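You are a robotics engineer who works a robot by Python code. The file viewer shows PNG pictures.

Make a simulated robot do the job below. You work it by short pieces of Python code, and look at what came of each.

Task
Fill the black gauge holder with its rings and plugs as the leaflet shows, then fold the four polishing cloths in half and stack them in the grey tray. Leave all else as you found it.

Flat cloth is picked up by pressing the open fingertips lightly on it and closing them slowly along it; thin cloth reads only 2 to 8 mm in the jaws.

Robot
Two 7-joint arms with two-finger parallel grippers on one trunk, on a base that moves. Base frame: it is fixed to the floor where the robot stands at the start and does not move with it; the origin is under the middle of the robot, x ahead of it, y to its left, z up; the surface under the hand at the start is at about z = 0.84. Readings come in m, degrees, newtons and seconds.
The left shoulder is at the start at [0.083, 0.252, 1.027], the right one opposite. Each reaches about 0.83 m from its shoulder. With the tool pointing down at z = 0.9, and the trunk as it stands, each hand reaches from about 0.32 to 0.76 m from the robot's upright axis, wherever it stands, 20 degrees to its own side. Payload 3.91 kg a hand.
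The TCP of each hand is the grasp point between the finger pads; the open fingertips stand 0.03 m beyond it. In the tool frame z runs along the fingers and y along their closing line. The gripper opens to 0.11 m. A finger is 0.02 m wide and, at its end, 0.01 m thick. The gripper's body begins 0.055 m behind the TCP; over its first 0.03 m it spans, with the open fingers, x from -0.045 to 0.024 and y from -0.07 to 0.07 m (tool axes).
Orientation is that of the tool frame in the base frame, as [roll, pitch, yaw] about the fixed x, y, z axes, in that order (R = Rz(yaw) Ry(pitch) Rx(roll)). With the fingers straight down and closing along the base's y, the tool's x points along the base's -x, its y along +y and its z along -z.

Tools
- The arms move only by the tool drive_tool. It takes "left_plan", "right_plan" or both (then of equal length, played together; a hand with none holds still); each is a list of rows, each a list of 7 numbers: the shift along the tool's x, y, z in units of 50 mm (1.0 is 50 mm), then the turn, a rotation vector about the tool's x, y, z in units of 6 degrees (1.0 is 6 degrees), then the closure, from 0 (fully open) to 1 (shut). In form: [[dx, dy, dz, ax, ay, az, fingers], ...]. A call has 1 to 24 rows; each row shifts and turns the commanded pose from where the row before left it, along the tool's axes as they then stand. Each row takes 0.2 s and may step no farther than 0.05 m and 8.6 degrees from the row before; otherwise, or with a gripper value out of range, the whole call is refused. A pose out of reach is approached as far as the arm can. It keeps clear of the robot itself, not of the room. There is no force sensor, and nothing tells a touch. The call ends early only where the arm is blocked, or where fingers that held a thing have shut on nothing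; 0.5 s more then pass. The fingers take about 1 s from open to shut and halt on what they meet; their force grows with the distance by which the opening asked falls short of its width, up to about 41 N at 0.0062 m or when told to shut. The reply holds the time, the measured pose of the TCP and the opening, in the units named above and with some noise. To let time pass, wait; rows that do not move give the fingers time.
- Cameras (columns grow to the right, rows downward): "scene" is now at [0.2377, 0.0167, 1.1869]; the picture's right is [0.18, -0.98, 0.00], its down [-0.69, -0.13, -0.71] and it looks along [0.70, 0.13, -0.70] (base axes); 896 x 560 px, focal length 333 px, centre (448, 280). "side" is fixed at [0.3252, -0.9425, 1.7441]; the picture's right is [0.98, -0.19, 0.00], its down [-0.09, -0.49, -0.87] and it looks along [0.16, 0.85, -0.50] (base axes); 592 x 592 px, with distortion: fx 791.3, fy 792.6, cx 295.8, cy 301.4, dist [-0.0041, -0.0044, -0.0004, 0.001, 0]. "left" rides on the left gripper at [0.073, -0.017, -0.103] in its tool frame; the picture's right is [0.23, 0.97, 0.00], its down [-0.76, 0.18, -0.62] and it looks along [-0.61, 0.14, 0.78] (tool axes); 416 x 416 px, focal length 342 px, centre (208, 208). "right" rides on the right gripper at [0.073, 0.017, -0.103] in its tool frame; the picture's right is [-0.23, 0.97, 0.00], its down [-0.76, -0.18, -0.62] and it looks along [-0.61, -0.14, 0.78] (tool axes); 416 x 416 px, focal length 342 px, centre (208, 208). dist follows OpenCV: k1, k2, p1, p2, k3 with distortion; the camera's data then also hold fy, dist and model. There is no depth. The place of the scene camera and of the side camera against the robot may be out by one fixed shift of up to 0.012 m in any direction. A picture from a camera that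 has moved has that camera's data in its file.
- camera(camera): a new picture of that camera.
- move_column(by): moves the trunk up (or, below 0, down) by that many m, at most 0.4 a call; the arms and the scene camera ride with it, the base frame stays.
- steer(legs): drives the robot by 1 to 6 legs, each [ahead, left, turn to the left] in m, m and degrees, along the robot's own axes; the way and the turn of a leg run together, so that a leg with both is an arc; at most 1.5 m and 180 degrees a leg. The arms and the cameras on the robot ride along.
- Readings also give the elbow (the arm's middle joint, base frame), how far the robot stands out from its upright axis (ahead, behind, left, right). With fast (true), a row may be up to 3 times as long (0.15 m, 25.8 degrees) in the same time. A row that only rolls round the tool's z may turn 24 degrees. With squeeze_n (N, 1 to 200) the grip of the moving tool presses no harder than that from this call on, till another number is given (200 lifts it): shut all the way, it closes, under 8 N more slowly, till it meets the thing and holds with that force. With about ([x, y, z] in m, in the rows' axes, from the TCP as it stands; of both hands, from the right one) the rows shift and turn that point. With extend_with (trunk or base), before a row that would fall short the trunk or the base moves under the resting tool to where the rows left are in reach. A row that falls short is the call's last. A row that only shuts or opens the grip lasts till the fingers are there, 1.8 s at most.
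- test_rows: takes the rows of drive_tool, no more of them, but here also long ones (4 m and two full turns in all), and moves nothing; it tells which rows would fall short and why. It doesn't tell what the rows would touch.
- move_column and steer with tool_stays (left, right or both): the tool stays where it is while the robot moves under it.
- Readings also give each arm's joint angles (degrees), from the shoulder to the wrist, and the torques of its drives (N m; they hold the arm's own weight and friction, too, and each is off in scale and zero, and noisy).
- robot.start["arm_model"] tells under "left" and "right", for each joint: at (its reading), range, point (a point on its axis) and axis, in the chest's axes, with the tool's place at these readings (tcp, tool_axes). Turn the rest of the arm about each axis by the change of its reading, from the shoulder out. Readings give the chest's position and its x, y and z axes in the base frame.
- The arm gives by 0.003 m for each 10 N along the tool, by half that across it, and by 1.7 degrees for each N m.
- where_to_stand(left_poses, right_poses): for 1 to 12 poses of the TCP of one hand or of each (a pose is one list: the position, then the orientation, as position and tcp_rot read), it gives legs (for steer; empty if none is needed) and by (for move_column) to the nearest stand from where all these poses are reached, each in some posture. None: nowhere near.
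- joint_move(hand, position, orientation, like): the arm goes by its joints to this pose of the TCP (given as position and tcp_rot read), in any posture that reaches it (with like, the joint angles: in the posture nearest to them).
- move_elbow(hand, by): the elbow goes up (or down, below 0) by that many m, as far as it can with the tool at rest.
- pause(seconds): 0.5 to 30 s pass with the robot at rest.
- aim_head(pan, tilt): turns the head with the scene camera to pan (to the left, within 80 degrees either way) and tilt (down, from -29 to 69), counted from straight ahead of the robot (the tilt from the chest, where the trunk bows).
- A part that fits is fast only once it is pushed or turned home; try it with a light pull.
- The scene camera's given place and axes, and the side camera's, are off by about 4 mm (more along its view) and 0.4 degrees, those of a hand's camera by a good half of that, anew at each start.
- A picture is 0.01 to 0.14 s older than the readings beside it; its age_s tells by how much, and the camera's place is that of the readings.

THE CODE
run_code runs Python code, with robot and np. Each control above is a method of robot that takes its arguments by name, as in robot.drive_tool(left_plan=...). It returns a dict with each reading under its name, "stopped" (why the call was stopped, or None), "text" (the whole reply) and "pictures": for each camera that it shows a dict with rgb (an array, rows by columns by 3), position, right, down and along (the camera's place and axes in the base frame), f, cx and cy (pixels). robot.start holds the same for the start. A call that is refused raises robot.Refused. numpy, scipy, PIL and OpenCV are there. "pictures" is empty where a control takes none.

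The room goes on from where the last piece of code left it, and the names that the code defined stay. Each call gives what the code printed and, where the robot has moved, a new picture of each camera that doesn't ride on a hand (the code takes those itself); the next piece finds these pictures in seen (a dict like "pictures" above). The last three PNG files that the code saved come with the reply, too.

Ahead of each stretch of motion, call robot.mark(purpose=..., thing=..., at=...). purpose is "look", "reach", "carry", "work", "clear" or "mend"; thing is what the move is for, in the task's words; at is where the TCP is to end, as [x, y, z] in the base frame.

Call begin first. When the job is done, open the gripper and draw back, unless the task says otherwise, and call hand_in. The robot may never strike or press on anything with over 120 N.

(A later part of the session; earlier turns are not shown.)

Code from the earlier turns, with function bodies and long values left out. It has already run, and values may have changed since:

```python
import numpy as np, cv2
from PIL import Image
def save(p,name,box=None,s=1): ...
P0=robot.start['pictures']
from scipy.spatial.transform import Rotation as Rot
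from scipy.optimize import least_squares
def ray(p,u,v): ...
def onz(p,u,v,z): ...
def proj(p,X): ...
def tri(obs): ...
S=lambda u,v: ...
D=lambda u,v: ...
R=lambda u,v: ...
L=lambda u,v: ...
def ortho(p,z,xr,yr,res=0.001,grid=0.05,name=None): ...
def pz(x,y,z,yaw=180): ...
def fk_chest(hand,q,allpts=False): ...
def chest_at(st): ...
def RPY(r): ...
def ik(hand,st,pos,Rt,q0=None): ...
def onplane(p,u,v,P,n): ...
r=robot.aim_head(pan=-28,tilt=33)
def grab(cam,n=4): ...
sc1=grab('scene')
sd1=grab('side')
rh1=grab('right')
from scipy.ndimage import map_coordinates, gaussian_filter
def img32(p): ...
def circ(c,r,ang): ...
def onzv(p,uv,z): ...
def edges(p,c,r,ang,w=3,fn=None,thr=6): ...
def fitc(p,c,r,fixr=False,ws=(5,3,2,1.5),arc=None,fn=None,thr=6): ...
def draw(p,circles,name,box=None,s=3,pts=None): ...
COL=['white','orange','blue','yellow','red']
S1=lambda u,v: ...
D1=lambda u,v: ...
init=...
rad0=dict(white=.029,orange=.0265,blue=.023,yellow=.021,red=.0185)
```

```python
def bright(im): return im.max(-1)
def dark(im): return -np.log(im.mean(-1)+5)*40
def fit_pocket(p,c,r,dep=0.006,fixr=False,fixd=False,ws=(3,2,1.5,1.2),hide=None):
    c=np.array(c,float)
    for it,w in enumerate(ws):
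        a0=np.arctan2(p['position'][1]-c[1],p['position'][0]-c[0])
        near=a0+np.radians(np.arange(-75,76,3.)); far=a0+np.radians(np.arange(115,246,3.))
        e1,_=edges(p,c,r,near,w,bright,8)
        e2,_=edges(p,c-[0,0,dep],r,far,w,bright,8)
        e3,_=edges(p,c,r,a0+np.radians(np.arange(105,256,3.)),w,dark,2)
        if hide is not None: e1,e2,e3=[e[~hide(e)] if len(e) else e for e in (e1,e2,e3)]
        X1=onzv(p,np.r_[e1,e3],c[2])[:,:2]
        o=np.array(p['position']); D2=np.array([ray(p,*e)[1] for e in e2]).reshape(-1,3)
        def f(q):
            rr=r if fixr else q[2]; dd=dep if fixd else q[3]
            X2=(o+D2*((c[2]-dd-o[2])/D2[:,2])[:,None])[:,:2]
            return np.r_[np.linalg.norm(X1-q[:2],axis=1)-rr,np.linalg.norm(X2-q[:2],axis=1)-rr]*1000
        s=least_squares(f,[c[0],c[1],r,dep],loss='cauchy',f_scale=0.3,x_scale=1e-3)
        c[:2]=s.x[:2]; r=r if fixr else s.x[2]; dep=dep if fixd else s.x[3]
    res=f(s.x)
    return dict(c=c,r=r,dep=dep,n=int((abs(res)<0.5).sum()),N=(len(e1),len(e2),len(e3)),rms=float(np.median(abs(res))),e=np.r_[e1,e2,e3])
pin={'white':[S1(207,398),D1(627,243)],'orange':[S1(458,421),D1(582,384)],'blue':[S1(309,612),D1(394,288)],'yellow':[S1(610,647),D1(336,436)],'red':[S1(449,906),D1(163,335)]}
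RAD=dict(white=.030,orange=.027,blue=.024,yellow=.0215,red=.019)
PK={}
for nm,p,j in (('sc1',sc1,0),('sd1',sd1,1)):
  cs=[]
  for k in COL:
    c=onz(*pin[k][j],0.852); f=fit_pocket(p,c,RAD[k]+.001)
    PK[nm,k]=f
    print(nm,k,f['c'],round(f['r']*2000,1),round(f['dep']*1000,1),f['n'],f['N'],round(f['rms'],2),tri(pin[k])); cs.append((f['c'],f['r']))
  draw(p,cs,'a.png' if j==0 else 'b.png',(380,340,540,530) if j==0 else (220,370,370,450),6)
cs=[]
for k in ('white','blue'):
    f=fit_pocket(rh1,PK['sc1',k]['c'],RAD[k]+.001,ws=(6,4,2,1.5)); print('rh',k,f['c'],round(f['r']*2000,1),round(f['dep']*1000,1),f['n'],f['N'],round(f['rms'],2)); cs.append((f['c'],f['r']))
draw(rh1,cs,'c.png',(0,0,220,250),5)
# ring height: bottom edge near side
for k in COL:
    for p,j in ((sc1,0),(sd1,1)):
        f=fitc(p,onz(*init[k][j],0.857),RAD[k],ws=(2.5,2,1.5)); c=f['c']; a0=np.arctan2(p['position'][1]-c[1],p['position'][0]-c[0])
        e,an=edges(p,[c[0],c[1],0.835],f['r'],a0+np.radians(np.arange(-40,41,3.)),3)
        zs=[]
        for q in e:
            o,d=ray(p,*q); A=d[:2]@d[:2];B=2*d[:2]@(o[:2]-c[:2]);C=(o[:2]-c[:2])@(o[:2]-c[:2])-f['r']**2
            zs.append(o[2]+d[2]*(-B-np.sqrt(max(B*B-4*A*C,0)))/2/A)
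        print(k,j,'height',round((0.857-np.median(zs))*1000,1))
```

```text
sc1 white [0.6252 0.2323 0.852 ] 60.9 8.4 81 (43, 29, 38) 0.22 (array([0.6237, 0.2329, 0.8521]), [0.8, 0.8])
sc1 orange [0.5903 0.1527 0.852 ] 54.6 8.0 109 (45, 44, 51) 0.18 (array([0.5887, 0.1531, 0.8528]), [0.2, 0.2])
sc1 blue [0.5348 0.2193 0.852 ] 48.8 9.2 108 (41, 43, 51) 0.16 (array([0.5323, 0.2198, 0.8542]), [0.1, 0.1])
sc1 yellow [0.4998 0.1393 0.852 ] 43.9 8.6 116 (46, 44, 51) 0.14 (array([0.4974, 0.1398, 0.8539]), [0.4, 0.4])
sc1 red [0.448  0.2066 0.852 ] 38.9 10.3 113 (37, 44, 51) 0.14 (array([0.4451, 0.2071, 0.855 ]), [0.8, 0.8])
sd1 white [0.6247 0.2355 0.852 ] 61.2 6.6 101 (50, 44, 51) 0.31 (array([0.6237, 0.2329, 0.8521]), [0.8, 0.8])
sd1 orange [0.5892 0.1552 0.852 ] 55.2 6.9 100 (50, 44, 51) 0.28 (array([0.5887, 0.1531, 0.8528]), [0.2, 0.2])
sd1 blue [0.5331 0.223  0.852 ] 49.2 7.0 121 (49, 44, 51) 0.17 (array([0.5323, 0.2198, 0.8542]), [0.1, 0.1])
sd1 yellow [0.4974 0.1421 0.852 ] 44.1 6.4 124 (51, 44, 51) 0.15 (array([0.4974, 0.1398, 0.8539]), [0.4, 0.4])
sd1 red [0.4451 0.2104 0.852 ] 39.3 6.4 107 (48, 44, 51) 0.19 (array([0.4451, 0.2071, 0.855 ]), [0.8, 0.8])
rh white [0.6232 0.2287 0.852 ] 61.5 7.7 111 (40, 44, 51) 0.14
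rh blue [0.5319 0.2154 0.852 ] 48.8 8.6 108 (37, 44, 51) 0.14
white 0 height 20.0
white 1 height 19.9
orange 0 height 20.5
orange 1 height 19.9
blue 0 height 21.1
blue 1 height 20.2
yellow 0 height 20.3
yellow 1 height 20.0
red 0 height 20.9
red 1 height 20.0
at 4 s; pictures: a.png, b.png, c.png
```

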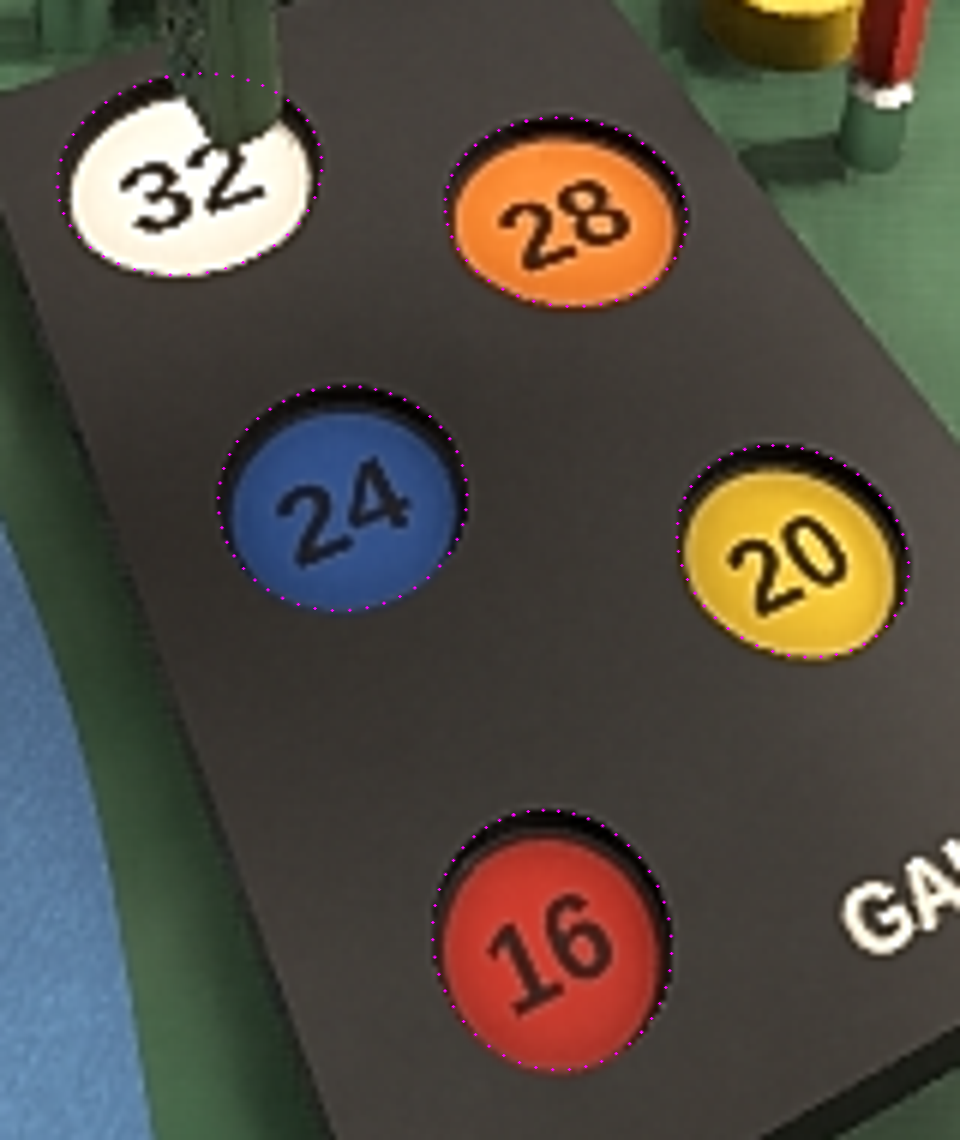

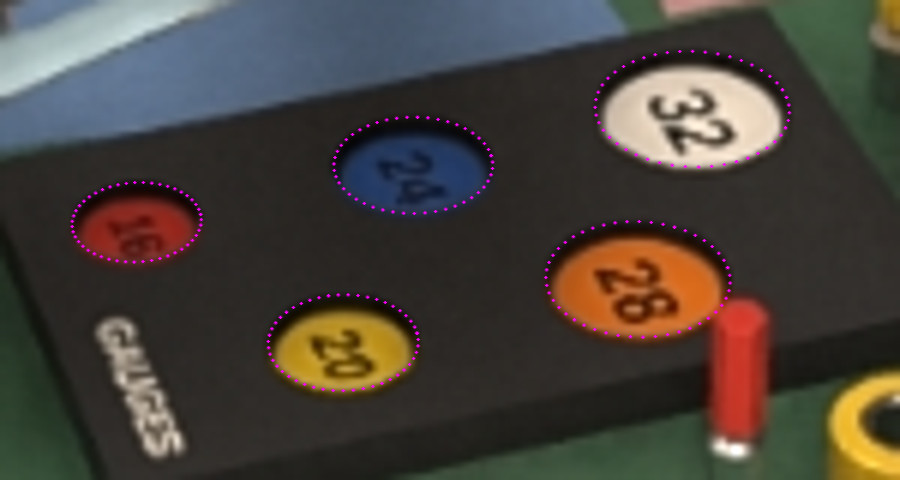

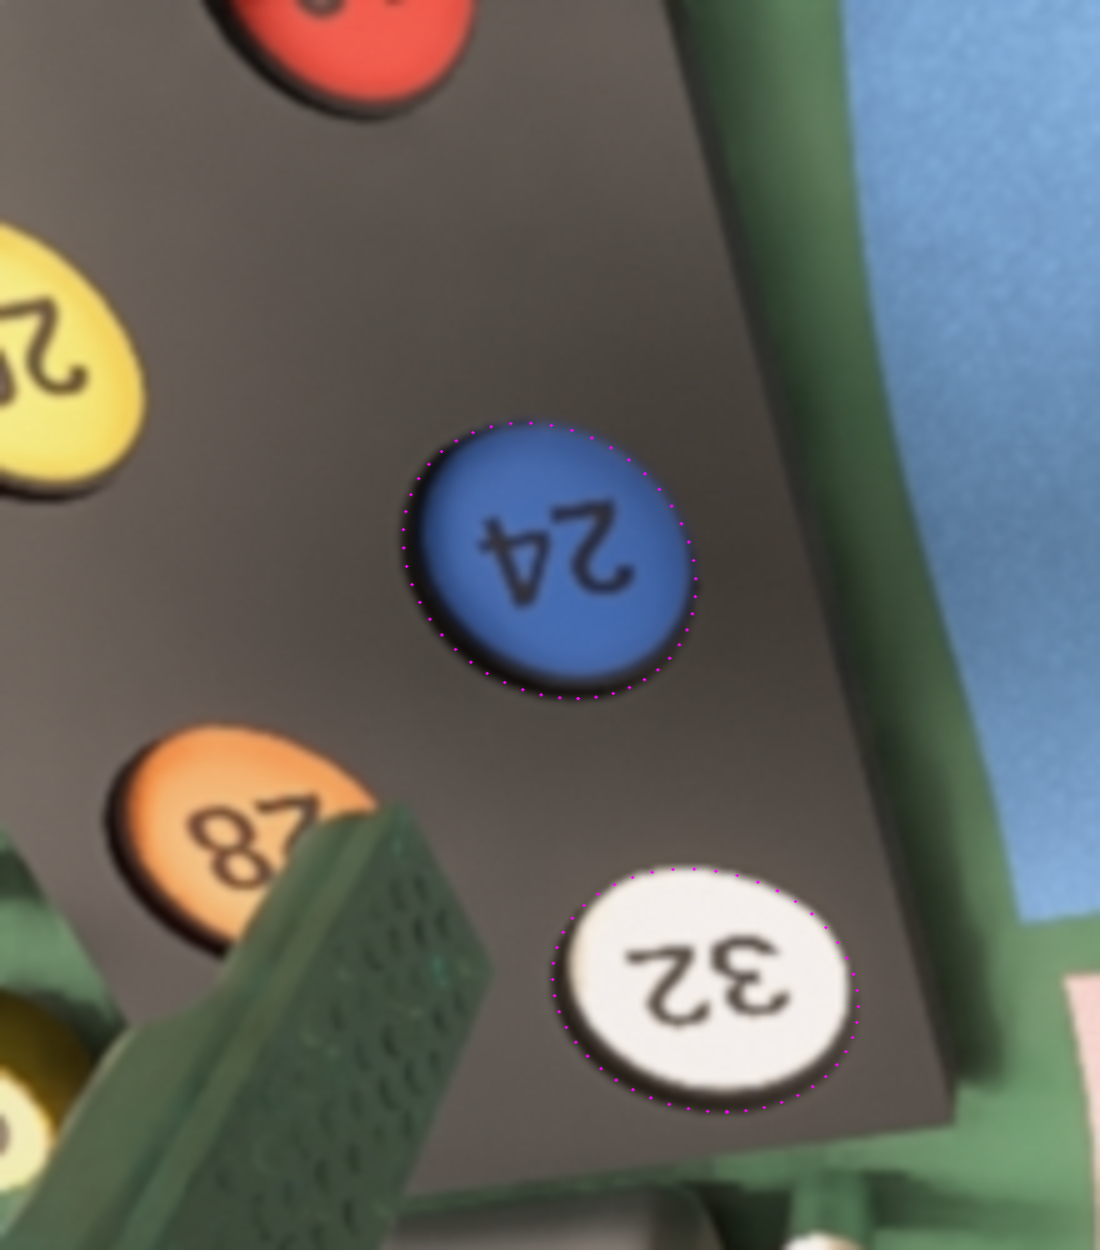

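```python
from scipy.spatial.transform import Slerp
LAST=r
CMD={h:[np.array(r[h+'_position']),RPY(r[h+'_tcp_rot']),0.0] for h in ('left','right')}
def down(yaw,pitch=0):
    # tool down, camera on robot side; yaw = heading of the hand, pitch>0 = fingers point forward
    return (Rot.from_euler('z',yaw,degrees=True)*Rot.from_euler('y',-pitch,degrees=True)).as_matrix()@RPY([180,0,180])
def clo(w): return float(np.clip(1-w/0.11,0,1))
def rounded(pts,rad):
    pts=[np.array(p,float) for p in pts]; out=[pts[0]]; key=[0]
    for i in range(1,len(pts)-1):
        a,b,c=pts[i-1],pts[i],pts[i+1]; la,lc=np.linalg.norm(b-a),np.linalg.norm(c-b)
        rr=rad[i-1] if hasattr(rad,'__len__') else rad
        da=min(rr,la*(0.5 if i>1 else 0.9)); dc=min(rr,lc*(0.5 if i<len(pts)-2 else 0.9))
        s,e=b+(a-b)/la*da,b+(c-b)/lc*dc
        for t in np.linspace(0,1,21): out.append((1-t)**2*s+2*t*(1-t)*b+t*t*e)
    out.append(pts[-1]); return np.array(out)
def smooth(t): t=np.clip(t,0,1); return t*t*(3-2*t)
def profile(L,v,acc,n=None):
    T=L/v+v/acc if L>v*v/acc else 2*np.sqrt(L/acc)
    n=n or max(1,int(np.ceil(T/0.2)))
    fa=min(0.5,(v/acc)/T) if T>0 else 0.5
    t=np.arange(1,n+1)/n; vm=1/(1-fa)
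    return np.where(t<fa,vm*t*t/2/fa,np.where(t>1-fa,1-vm*(1-t)**2/2/fa,vm*(t-fa/2)))
def traj(hand,way,Rt=None,grip=None,v=0.2,acc=0.5,rad=0.04,n=None,rspan=(0,1),gspan=(0,1),start=None):
    p0,R0,g0=start or CMD[hand]; Rt=R0 if Rt is None else Rt; grip=g0 if grip is None else grip
    P=rounded([p0]+list(way),rad); s=np.r_[0,np.cumsum(np.linalg.norm(np.diff(P,axis=0),axis=1))]; Ln=s[-1]
    w=Rot.from_matrix(R0.T@Rt).as_rotvec(); nn=n
    while True:
        f=profile(max(Ln,1e-6),v,acc,nn); out=[]
        for u in f:
            p=np.array([np.interp(u*Ln,s,P[:,k]) for k in range(3)])
            a=np.clip((u-rspan[0])/(rspan[1]-rspan[0]),0,1); b=np.clip((u-gspan[0])/(gspan[1]-gspan[0]),0,1)
            out.append([p,R0@Rot.from_rotvec(w*a).as_matrix(),g0+(grip-g0)*b])
        seq=[[p0,R0,g0]]+out
        ok=all(np.linalg.norm(b[0]-a[0])<0.0495 and np.degrees(Rot.from_matrix(a[1].T@b[1]).magnitude())<8.4 for a,b in zip(seq,seq[1:]))
        if ok: return out
        nn=len(f)+1
def rows_of(hand,seq,start=None):
    p,Rm,g=start or CMD[hand]; rows=[]
    for q,Rq,gq in seq:
        rows.append([*map(float,Rm.T@(q-p)/0.05),*map(float,np.degrees(Rot.from_matrix(Rm.T@Rq).as_rotvec())/6),float(np.clip(gq,0,1))]); p,Rm=q,Rq
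    return rows
def hold(last,n,g=None): return [[last[0],last[1],last[2] if g is None else g] for i in range(n)]
def report(hands=('right',)):
    for h in hands:
        p=np.array(LAST[h+'_position']); e=Rot.from_matrix(RPY(LAST[h+'_tcp_rot'])@CMD[h][1].T).as_rotvec()
        print(h,'t',LAST['clock'],'pos',p,'err mm',((p-CMD[h][0])*1000).round(1),'rot err',np.degrees(e).round(1),'open',LAST[h+'_opening'],'q',LAST[h+'_joint angles'],'tau',LAST[h+'_joint torques'],'stopped',LAST['stopped'])
def run(left=None,right=None,quiet=False,**kw):
    global LAST
    d={h:s for h,s in (('left',left),('right',right)) if s}
    n=max(len(s) for s in d.values())
    d={h:s+hold(s[-1],n-len(s)) for h,s in d.items()}
    for i in range(0,n,24):
        LAST=robot.drive_tool(**{h+'_plan':rows_of(h,s[i:i+24]) for h,s in d.items()},**kw)
        for h,s in d.items(): CMD[h]=list(s[min(i+24,n)-1])
        if LAST['stopped']: print('STOPPED',LAST['text']); break
    if not quiet: report(tuple(d))
    return LAST
def test(left=None,right=None):
    d={h:s for h,s in (('left',left),('right',right)) if s}
    n=max(len(s) for s in d.values()); d={h:s+hold(s[-1],n-len(s)) for h,s in d.items()}
    k=int(np.ceil(n/24)); d={h:(s[::-1][::k])[::-1] for h,s in d.items()}
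    t=robot.test_rows(**{h+'_plan':rows_of(h,s) for h,s in d.items()})['text']; print(t); return t
def mark(p,t,at): robot.mark(purpose=p,thing=t,at=[float(x) for x in at])
RG={'white':(0.551,0.000),'orange':(0.6205,-0.0725),'blue':(0.4775,-0.006),'yellow':(0.6485,0.068),'red':(0.501,-0.087)}
seq=traj('right',[(0.535,0.08,1.01),(*RG['white'],0.94)],down(8),clo(0.08),rad=0.08)
print(len(seq)); test(right=seq)
mark('reach','white ring',(*RG['white'],0.874))
run(right=seq)
print(LAST['text'],LAST['pictures'].keys())
H={}
H['w_hov']=grab('right'); save(H['w_hov'],'a.png',None,2.5)
```

```text
11
every row is in reach
right t 7.0 pos [ 0.5508 -0.0004  0.9403] err mm [-0.2 -0.4  0.3] rot err [ 0.1  0.1 -0.1] open 0.0797 q [139.7, 74.3, -88.8, 119.6, -78.1, 101.9, -129.4] tau [10.74, -3.87, 7.09, -1.21, -0.19, -0.05, -0.14] stopped None
clock: 7.0
left_position: [0.4901, 0.6971, 1.027]
left_tcp_rot: [-179.7, 0.4, -168.0]
left_opening: 0.11
left_joint angles: [1.1, 134.5, 41.5, 96.4, 125.8, -85.1, 32.8]
left_joint torques: [13.33, 8.32, 5.47, -1.76, 0.12, -0.03, -0.17]
left_elbow: [0.193, 0.785, 1.223]
right_position: [0.5508, -0.0004, 0.9403]
right_tcp_rot: [179.9, -0.1, -172.1]
right_opening: 0.0797
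right_joint angles: [139.7, 74.3, -88.8, 119.6, -78.1, 101.9, -129.4]
right_joint torques: [10.74, -3.87, 7.09, -1.21, -0.19, -0.05, -0.14]
right_elbow: [0.3701, -0.2408, 1.0609]
right joints allow a turn about the tool's z of: [300.0, -40.0]
trunk travel left (down, up): [-0.288, 0.226]
robot x, y, heading: [0.0634, 0.2707, 11.9]
stands out: [0.56, 0.32, 0.56, 0.63]
chest position: [0.1248, 0.2839, 1.0397]
chest axes: [[0.8092, 0.1716, -0.5619], [-0.2074, 0.9783, 0.0], [0.5496, 0.1165, 0.8272]]
head pan, tilt: [-28.1, 32.9] dict_keys([])
at 7 s; pictures: scene, side, a.png
```

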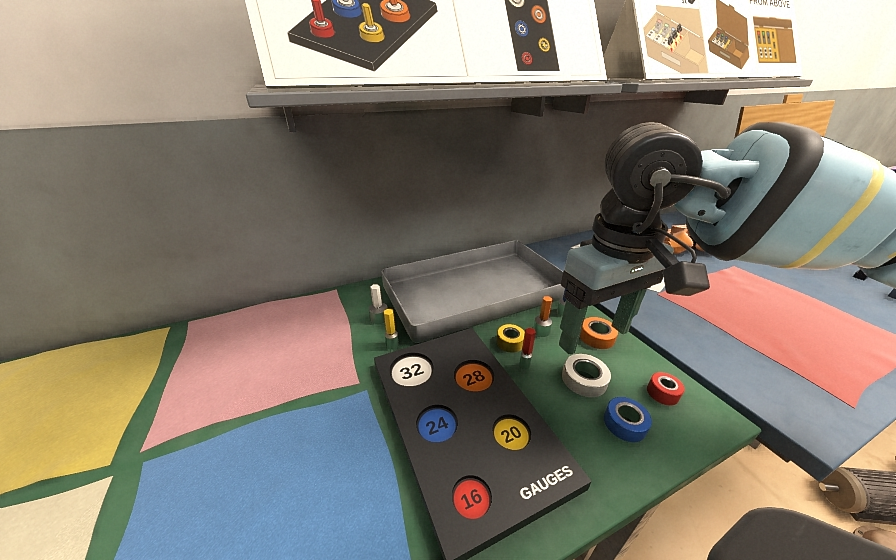

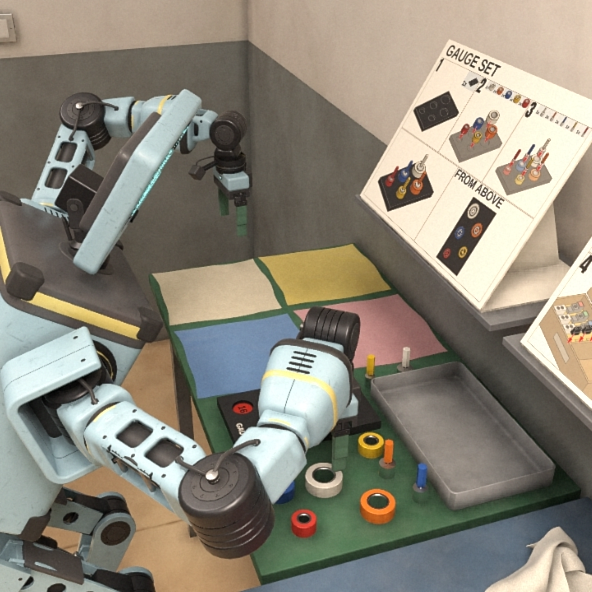

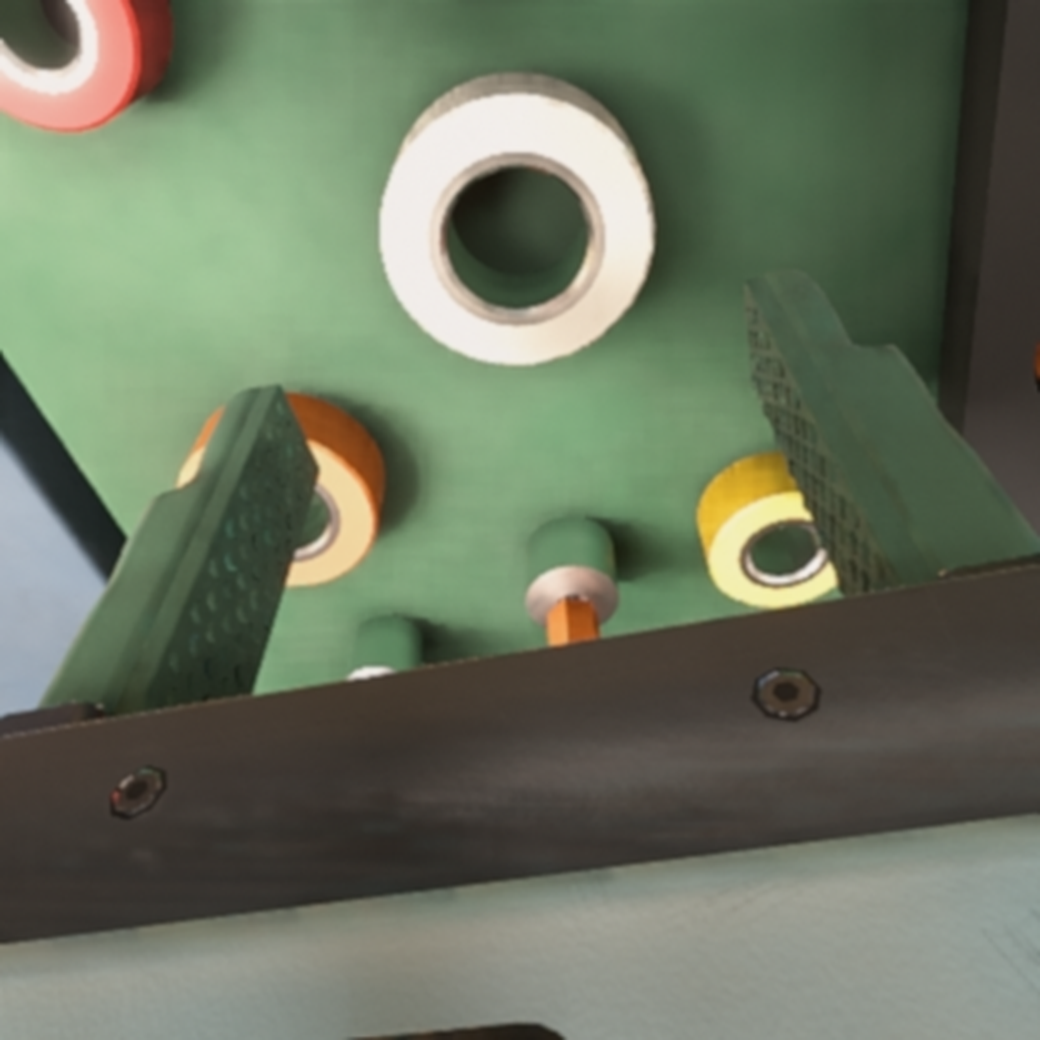

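```python
sc2=grab('scene')
def tcp_now(): return np.array(LAST['right_position']),RPY(LAST['right_tcp_rot'])
def camR(p): return np.stack([p['right'],p['down'],p['along']],1)
# nominal mount from told poses
for p,rr in ((P0['right'],robot.start),(rh1,r),(H['w_hov'],LAST)):
    Rt=RPY(rr['right_tcp_rot']); print(Rt.T@(p['position']-rr['right_position']),(Rt.T@camR(p)).T.ravel())
p=H['w_hov']
for z in (0.855,0.857,0.859):
    f=fitc(p,(0.551,0,z),0.030,ws=(8,4,2,1.5)); print(z,f['c'],f['r']*2000,f['n'],f['rms'])
f0=fitc(P0['right'],(0.548,0,0.857),0.030,ws=(4,3,2,1.5)); print('start view',f0['c'],f0['r']*2000,f0['n'])
print(tri([(p,*proj(p,f['c'])[0]),(P0['right'],*proj(P0['right'],f0['c'])[0])]))
print('shelf L',tri([(sc2,247,95),(sd1,357,195)]),'shelf R',tri([(sc2,621,84),(sd1,490,325.5)]))
a=np.array(Image.fromarray(rh1['rgb']).crop((40,140,140,240)).resize((600,600),Image.BICUBIC))
b=np.array(Image.fromarray(rh1['rgb']).crop((310,80,410,180)).resize((600,600),Image.BICUBIC))
c=np.array(Image.fromarray(p['rgb']).crop((60,130,160,230)).resize((600,600),Image.BICUBIC))
d=np.array(Image.fromarray(p['rgb']).crop((270,90,370,190)).resize((600,600),Image.BICUBIC))
Image.fromarray(np.clip(np.vstack([np.hstack([a,b]),np.hstack([c,d])])*1.6,0,255).astype(np.uint8)).save('a.png')
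```

```text
[ 0.0734  0.0176 -0.103 ] [-0.2268  0.9739  0.0013 -0.762  -0.1766 -0.6231 -0.6067 -0.1422  0.7822]
[ 0.0732  0.0176 -0.1029] [-0.2273  0.9739  0.0012 -0.7621 -0.1771 -0.6228 -0.6063 -0.1424  0.7824]
[ 0.0734  0.0171 -0.1027] [-0.2263  0.974   0.0006 -0.7623 -0.1767 -0.6225 -0.6063 -0.1413  0.7826]
0.855 [ 0.5456 -0.0007  0.855 ] 60.96568022710286 88 0.07241703208614447
0.857 [ 0.5448 -0.0006  0.857 ] 60.32170553860916 88 0.06481616803585832
0.859 [ 0.5441 -0.0005  0.859 ] 59.671995830557535 88 0.09313507975473173
start view [ 0.5471 -0.0016  0.857 ] 60.671693001184416 85
(array([ 0.5442, -0.0013,  0.8603]), [1.0, 1.0])
shelf L (array([0.6846, 0.354 , 1.187 ]), [3.1, 3.1]) shelf R (array([ 0.7486, -0.1056,  1.1847]), [0.0, 0.0])
at 7 s; pictures: a.png
```

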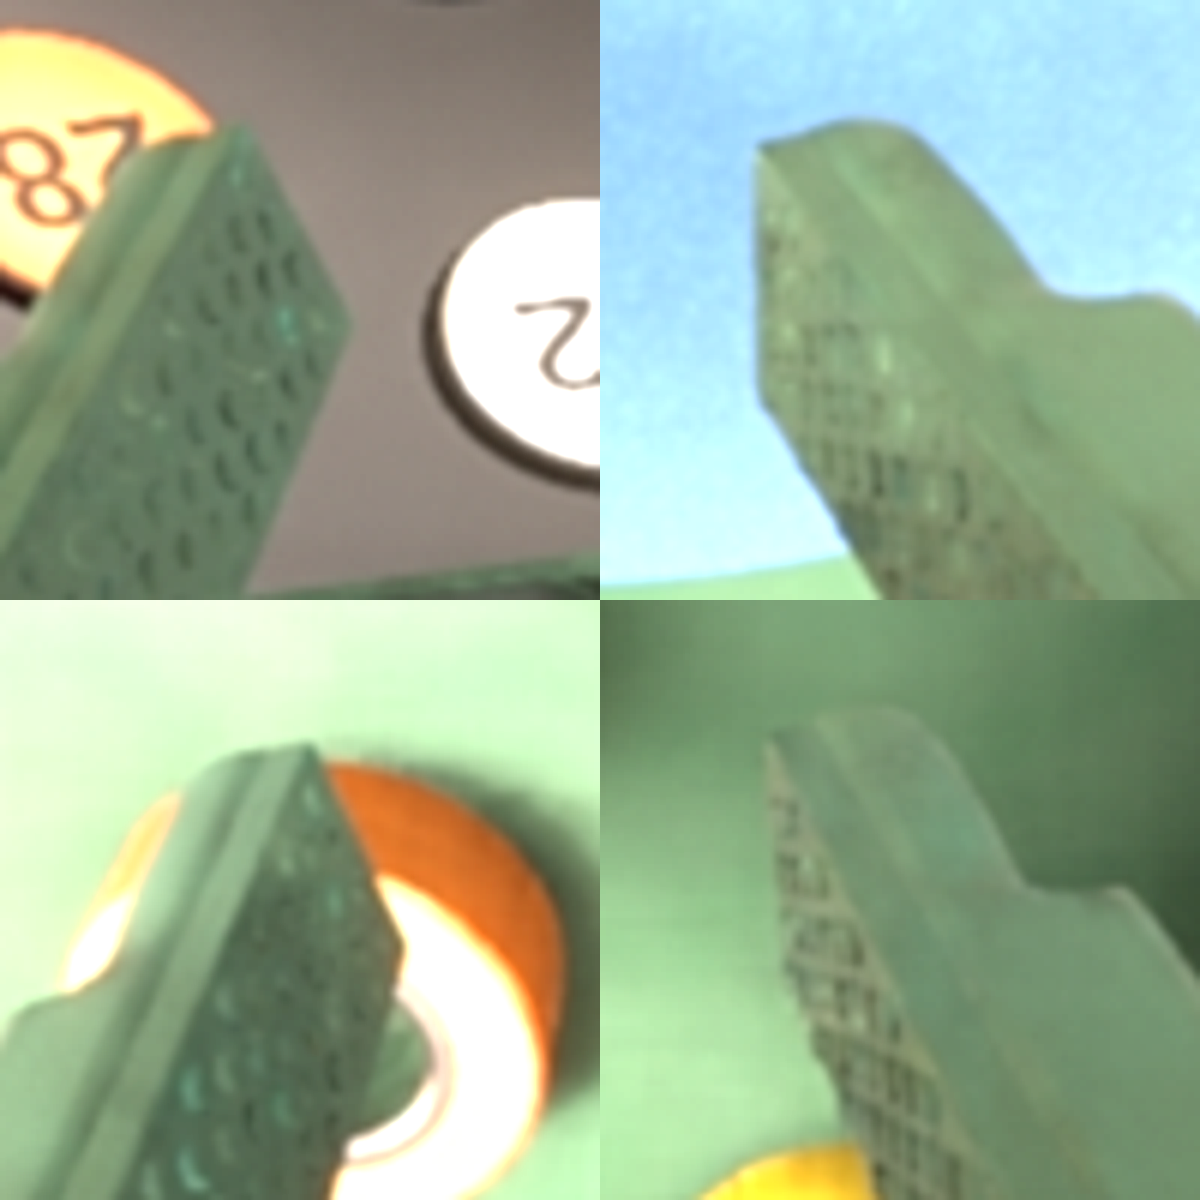

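```python
MR={'right':np.array([[-0.2268,0.9739,0.001],[-0.7621,-0.1769,-0.6228],[-0.6064,-0.1420,0.7824]]).T}
u_,_,v_=np.linalg.svd(MR['right']); MR['right']=u_@v_
MP={'right':np.array([0.0733,0.0174,-0.1029])}
def toolcam(h,p=None):
    o=dict(p or {}); o.update(position=MP[h],right=MR[h][:,0],down=MR[h][:,1],along=MR[h][:,2],f=342.1,cx=208.,cy=208.); return o
tc=toolcam('right')
ob=[(1,-.055,80.5,160),(-1,-.055,98.8,193.3),(1,.055,336.2,104.5),(-1,.055,336.3,145.3),(1,-.03985,112,153.8),(-1,-.03985,127.3,188.3),(1,.03985,297.3,112.8)]
def f(q): return np.concatenate([proj(tc,[q[0]+s*q[3],q[1]+y,q[2]])[0]-[u,v] for s,y,u,v in ob])
s=least_squares(f,[0,0,0.03,0.01],x_scale=1e-3); print(s.x,s.fun.round(1))
```

```text
[ 0.0015 -0.0002  0.0283  0.0094] [-0.4 -0.2 -0.8 -0.1  0.1  0.5 -0.   1.   0.2 -0.9  0.7 -1.   0.2  0.5]
at 7 s; pictures: none, as the robot has not moved
```

```python
seq=traj('right',[(0.546,-0.0005,0.8763)],v=0.12,acc=0.4)
seq+=hold(seq[-1],1,clo(0.05))
run(right=seq)
H['w_grip']=grab('right'); p=H['w_grip']; cs=[]
for z in (0.856,0.858,0.860):
    f=fitc(p,(0.5445,0,z),0.030,ws=(8,4,2,1.5)); print(z,f['c'],f['r']*2000,f['n'],f['rms'])
draw(p,[(f['c'],f['r'])],'a.png',None,2.5)
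```

```text
right t 8.6 pos [0.5457 0.0062 0.8896] err mm [-0.3  6.7 13.3] rot err [ 2.1 -0.3  0. ] open 0.0521 q [132.9, 76.7, -90.4, 123.0, -82.9, 93.8, -129.4] tau [1.28, 2.29, -1.96, -2.17, -2.23, 2.67, -0.3] stopped None
0.856 [ 0.5432 -0.0021  0.856 ] 57.50588450605198 24 0.21007308838184857
0.858 [ 0.5435 -0.0024  0.858 ] 59.62265393835102 19 0.09075957257657571
0.86 [ 0.5442 -0.0012  0.86  ] 54.41637150748249 26 0.16203126327191986
at 9 s; pictures: scene, side, a.png
```

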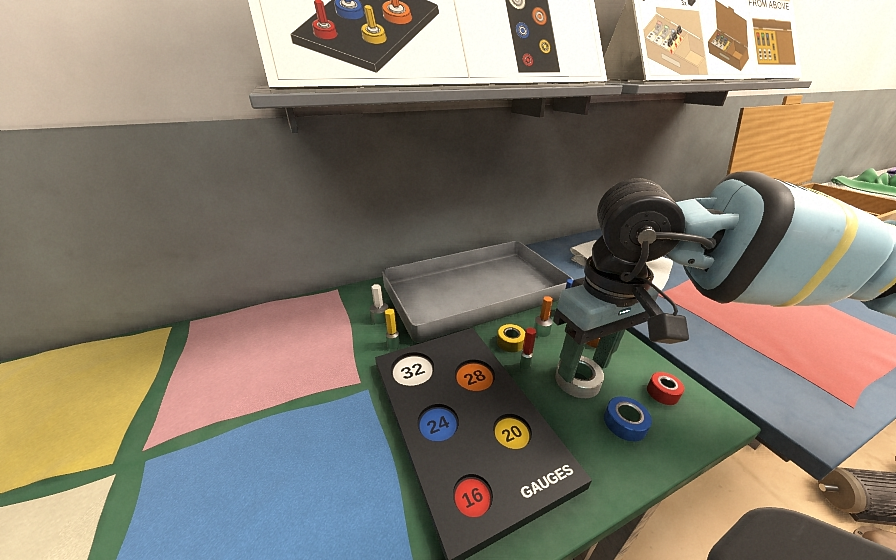

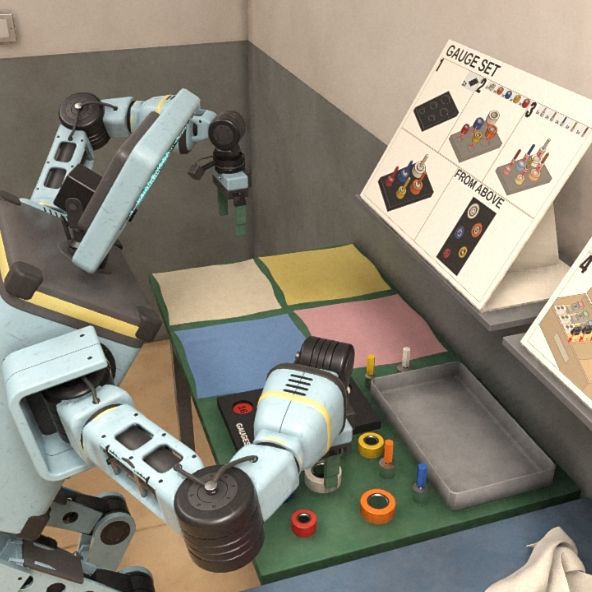

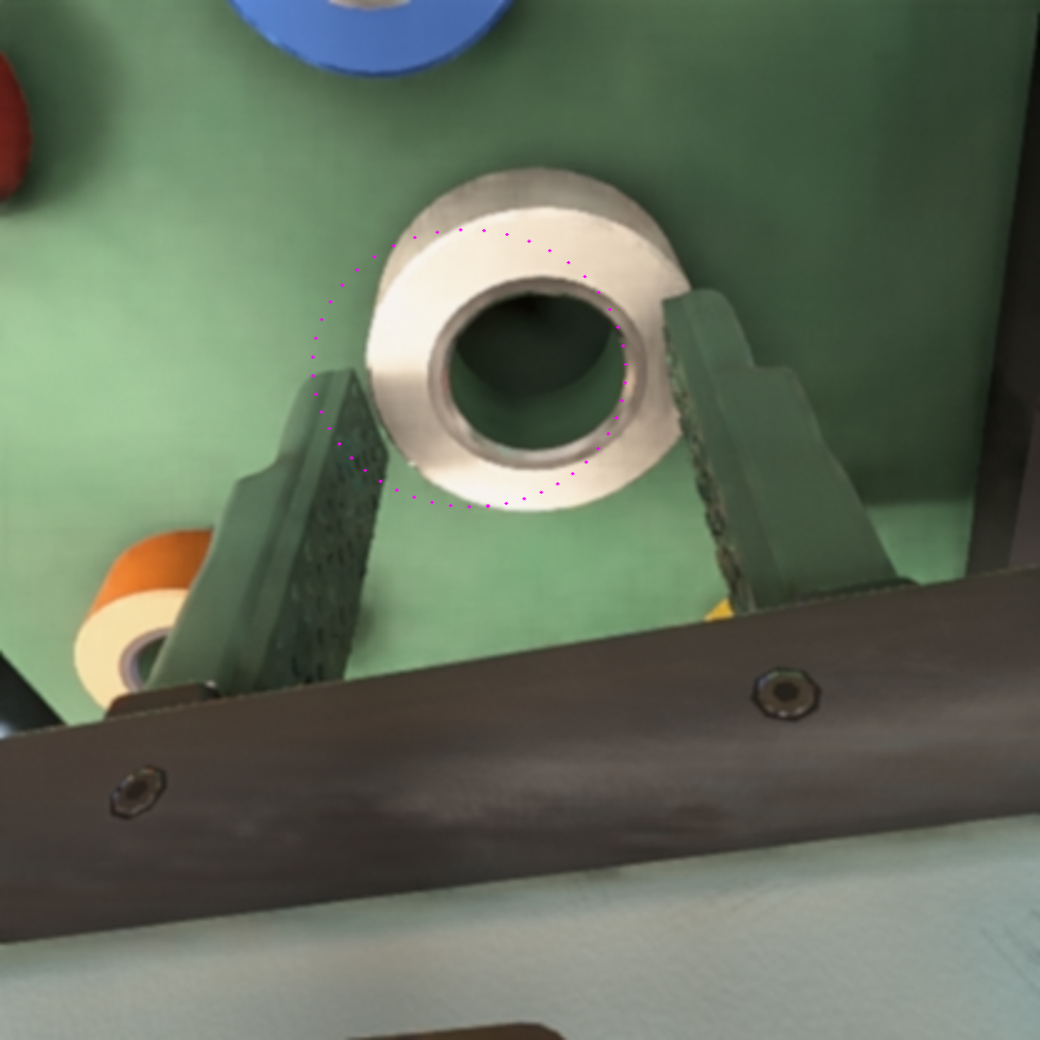

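```python
p=H['w_grip']
for z in (0.856,0.858,0.860):
    c=onz(p,537/2.5,372/2.5,z)
    f=fitc(p,c,0.030,ws=(5,3,2,1.5)); print(z,f['c'],f['r']*2000,f['n'],f['rms'])
draw(p,[(f['c'],f['r'])],'a.png',None,2.5)
print(LAST['text'])
print([ (s[0]).round(4) for s in seq])
sc3=grab('scene'); save(sc3,'b.png',(530,300,670,420),8)
f=fitc(sc3,onz(sc3,580,372,0.857),0.03,ws=(3,2,1.5)); print(f['c'],f['r'])
```

```text
0.856 [0.5465 0.0105 0.856 ] 60.79892375433366 66 0.07704764521459379
0.858 [0.5454 0.0105 0.858 ] 59.90524014738573 67 0.07475580351924693
0.86 [0.5443 0.0105 0.86  ] 59.01173261223774 67 0.07439832609516805
clock: 8.6
left_position: [0.4884, 0.6987, 1.0264]
left_tcp_rot: [-179.6, 0.4, -168.0]
left_opening: 0.11
left_joint angles: [1.1, 134.5, 41.5, 96.4, 125.7, -85.0, 32.8]
left_joint torques: [13.92, 8.51, 5.47, -2.16, 0.14, -0.08, -0.1]
left_elbow: [0.193, 0.785, 1.223]
right_position: [0.5457, 0.0062, 0.8896]
right_tcp_rot: [178.0, 0.6, -172.0]
right_opening: 0.0521
right_joint angles: [132.9, 76.7, -90.4, 123.0, -82.9, 93.8, -129.4]
right_joint torques: [1.28, 2.29, -1.96, -2.17, -2.23, 2.67, -0.3]
right_elbow: [0.3608, -0.247, 1.044]
right joints allow a turn about the tool's z of: [300.0, -40.0]
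trunk travel left (down, up): [-0.288, 0.226]
robot x, y, heading: [0.0634, 0.2709, 11.9]
stands out: [0.56, 0.32, 0.56, 0.63]
chest position: [0.1233, 0.2856, 1.0397]
chest axes: [[0.8101, 0.1711, -0.5608], [-0.2079, 0.9782, -0.0018], [0.5482, 0.118, 0.828]]
head pan, tilt: [-28.1, 32.9]
[array([ 0.5506, -0.    ,  0.9345]), array([ 0.5493, -0.0002,  0.9181]), array([ 0.5477, -0.0003,  0.8982]), array([ 0.5464, -0.0005,  0.8818]), array([ 0.546 , -0.0005,  0.8763]), array([ 0.546 , -0.0005,  0.8763])]
[0.5528 0.0128 0.857 ] 0.029920796764166775
at 9 s; pictures: a.png, b.png
```

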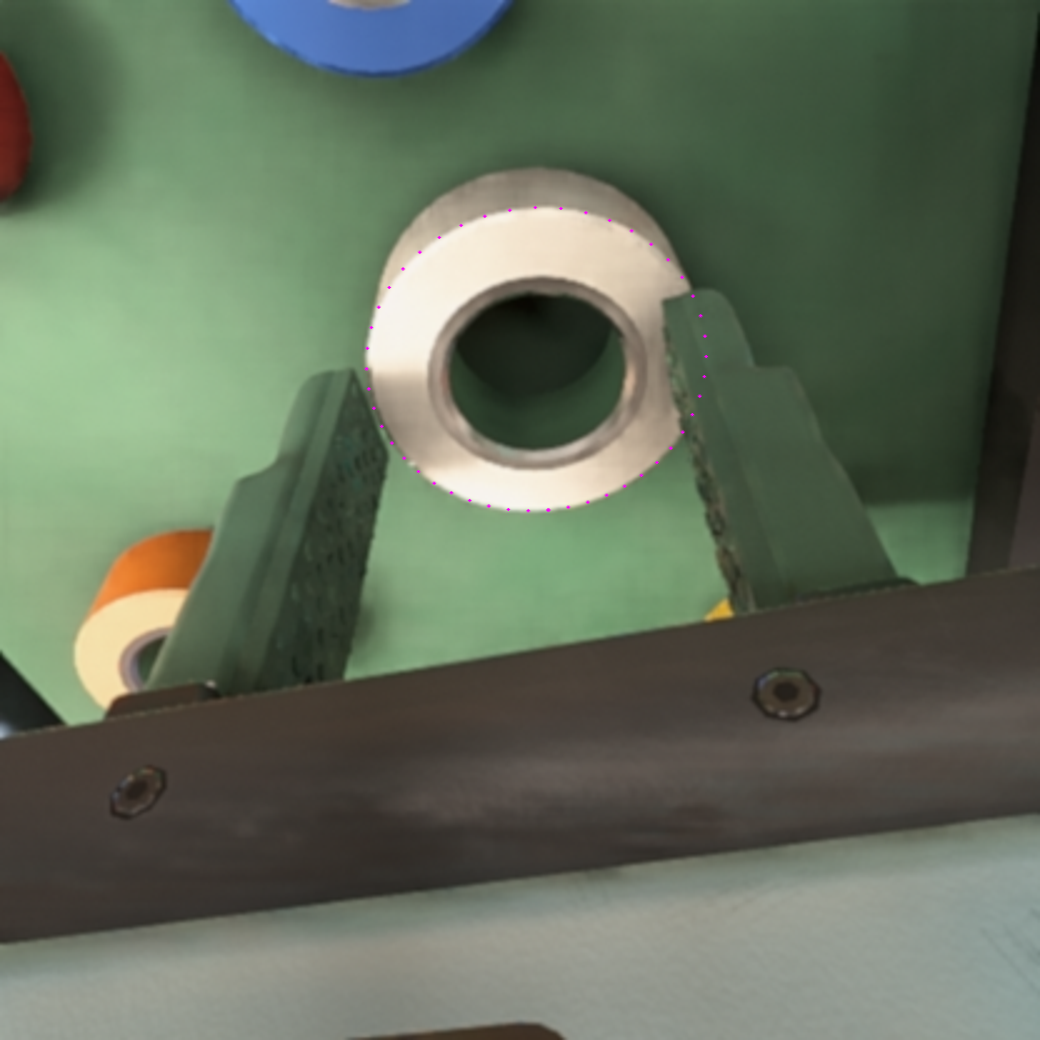

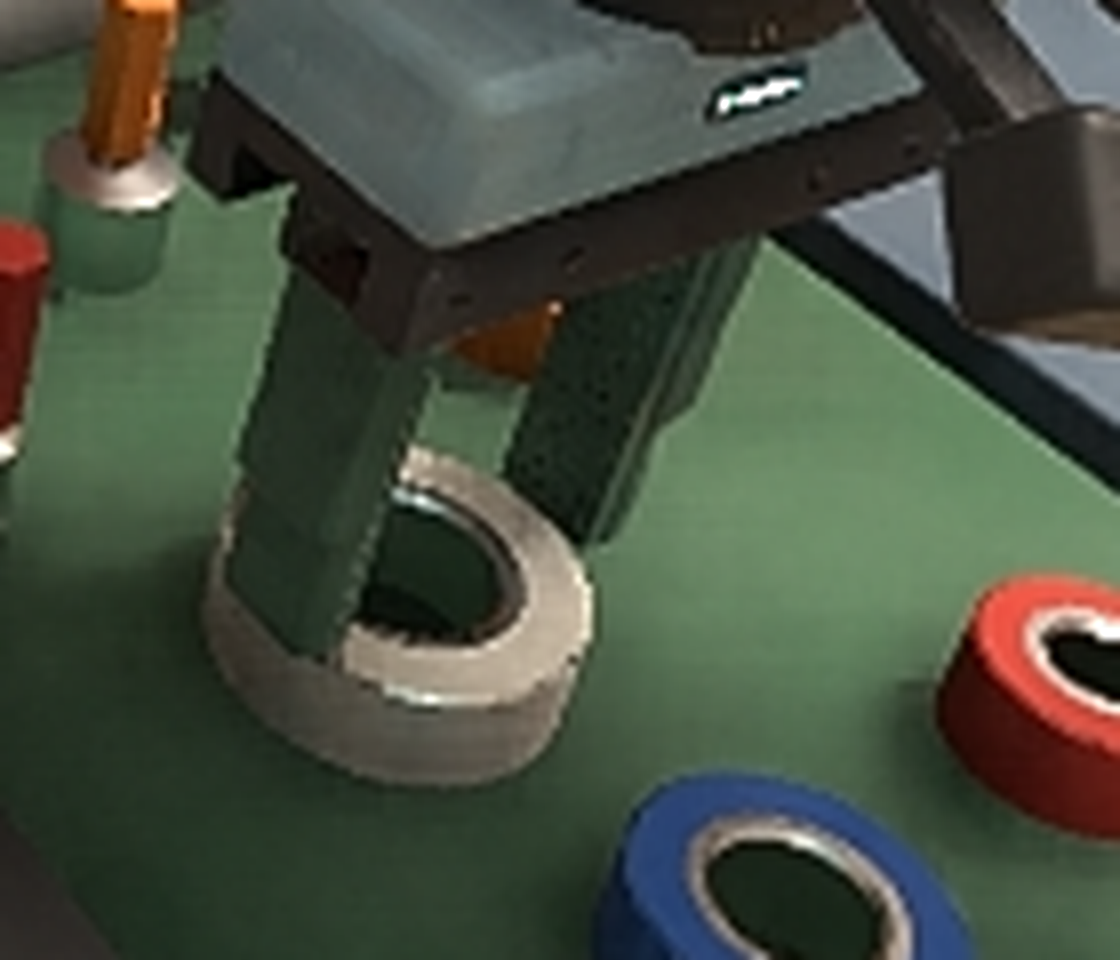

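```python
mark('mend','white ring',(0.5468,0.0105,0.878))
R8=down(8)
seq=[[np.array([0.546,0.006,0.889]),R8,CMD['right'][2]],[np.array([0.5465,0.009,0.897]),R8,CMD['right'][2]]]
seq+=[[np.array([0.5468,0.0105,0.898]),R8,CMD['right'][2]],[np.array([0.5468,0.0105,0.898]),R8,clo(0.082)]]
run(right=seq)
p=H['w_hov2']=grab('right')
for z in (0.856,0.858,0.860):
    f=fitc(p,(0.5454,0.0105,z),0.030,ws=(8,4,2,1.5)); print(z,f['c'],f['r']*2000,f['n'],f['rms'])
draw(p,[(f['c'],f['r'])],'a.png',None,2)
```

```text
right t 9.7 pos [0.5468 0.0101 0.8989] err mm [ 0.  -0.4  0.9] rot err [ 0.   0.  -0.1] open 0.0822 q [133.7, 74.5, -89.4, 122.7, -82.5, 96.8, -127.2] tau [10.53, -3.16, 7.69, -1.28, -0.13, -0.01, -0.15] stopped None
0.856 [0.5467 0.0103 0.856 ] 60.90596481605895 83 0.09100759720327006
0.858 [0.5457 0.0104 0.858 ] 60.072930018647334 83 0.09206648089934988
0.86 [0.5446 0.0105 0.86  ] 59.232197564106976 84 0.08853997552694254
at 10 s; pictures: scene, side, a.png
```

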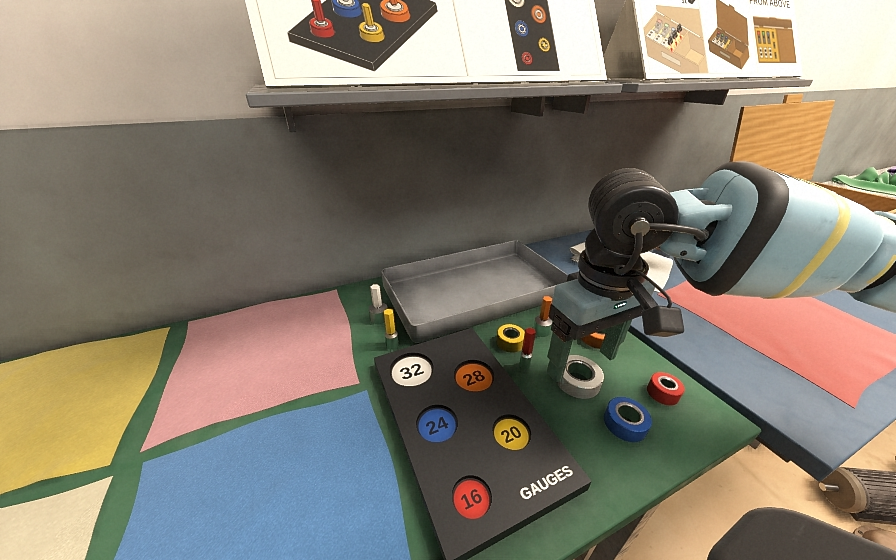

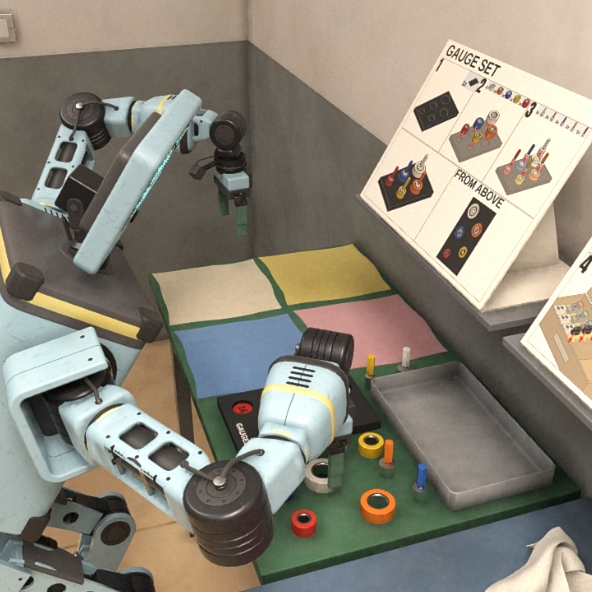

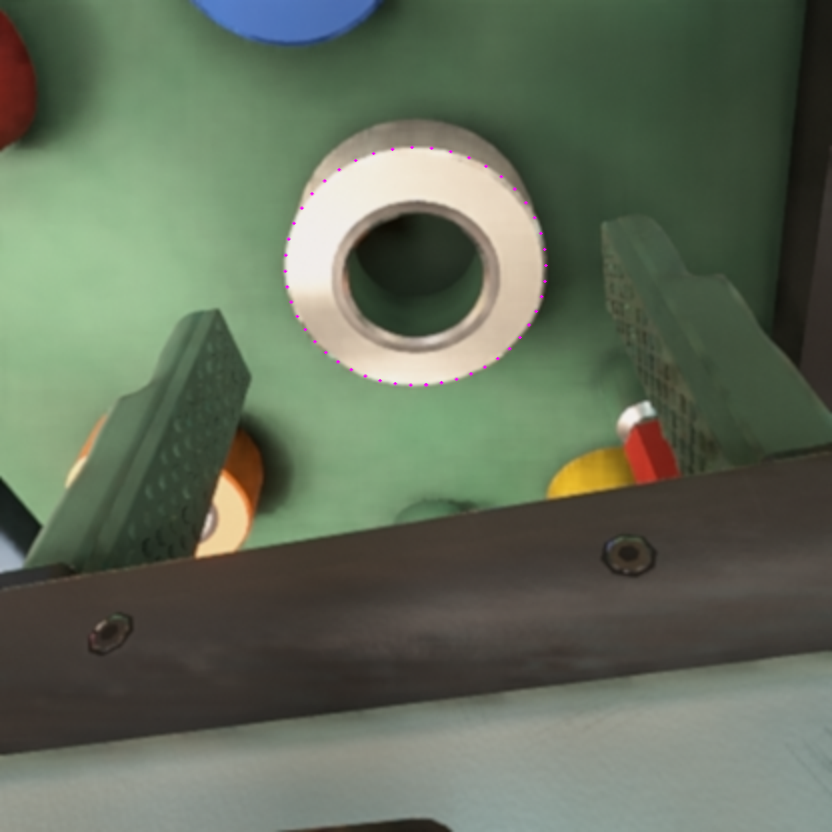

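```python
mark('reach','white ring',(0.547,0.0108,0.878))
run(right=traj('right',[(0.547,0.0108,0.878)],v=0.08,acc=0.3))
H['w_pre']=grab('right')
run(right=hold(CMD['right'],1,clo(0.05)))
H['w_grip']=grab('right')
for nm in ('w_pre','w_grip'):
  p=H[nm]
  for z in (0.856,0.858,0.860):
    f=fitc(p,(0.5454,0.0105,z),0.030,ws=(8,4,2,1.5)); print(nm,z,f['c'],f['r']*2000,f['n'],f['rms'])
draw(p,[(f['c'],f['r'])],'a.png',None,2.5)
```

```text
right t 10.6 pos [0.5469 0.0105 0.8787] err mm [-0.1 -0.3  0.7] rot err [ 0.   0.  -0.1] open 0.0822 q [134.5, 74.8, -93.7, 123.3, -84.3, 93.7, -127.3] tau [10.5, -1.97, 7.56, -1.12, -0.17, -0.16, -0.12] stopped None
right t 11.4 pos [0.5469 0.0106 0.8788] err mm [-0.1 -0.2  0.8] rot err [ 0.2  0.  -0.1] open 0.0595 q [134.4, 74.8, -93.7, 123.3, -84.3, 93.6, -127.4] tau [10.52, -1.51, 7.61, -1.35, -0.06, -0.09, -0.24] stopped None
w_pre 0.856 [0.5466 0.0103 0.856 ] 60.86615609578761 84 0.11286750726694286
w_pre 0.858 [0.5454 0.0104 0.858 ] 59.89164426017944 84 0.10811733078532754
w_pre 0.86 [0.5442 0.0105 0.86  ] 58.91883262300899 84 0.10659545402984423
w_grip 0.856 [0.5469 0.0098 0.856 ] 61.014961085520206 80 0.11036264257807682
w_grip 0.858 [0.5457 0.0099 0.858 ] 60.032258315162196 80 0.11200541325311064
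w_grip 0.86 [0.5445 0.0101 0.86  ] 59.061508346271026 81 0.10810189857688932
at 11 s; pictures: scene, side, a.png
```

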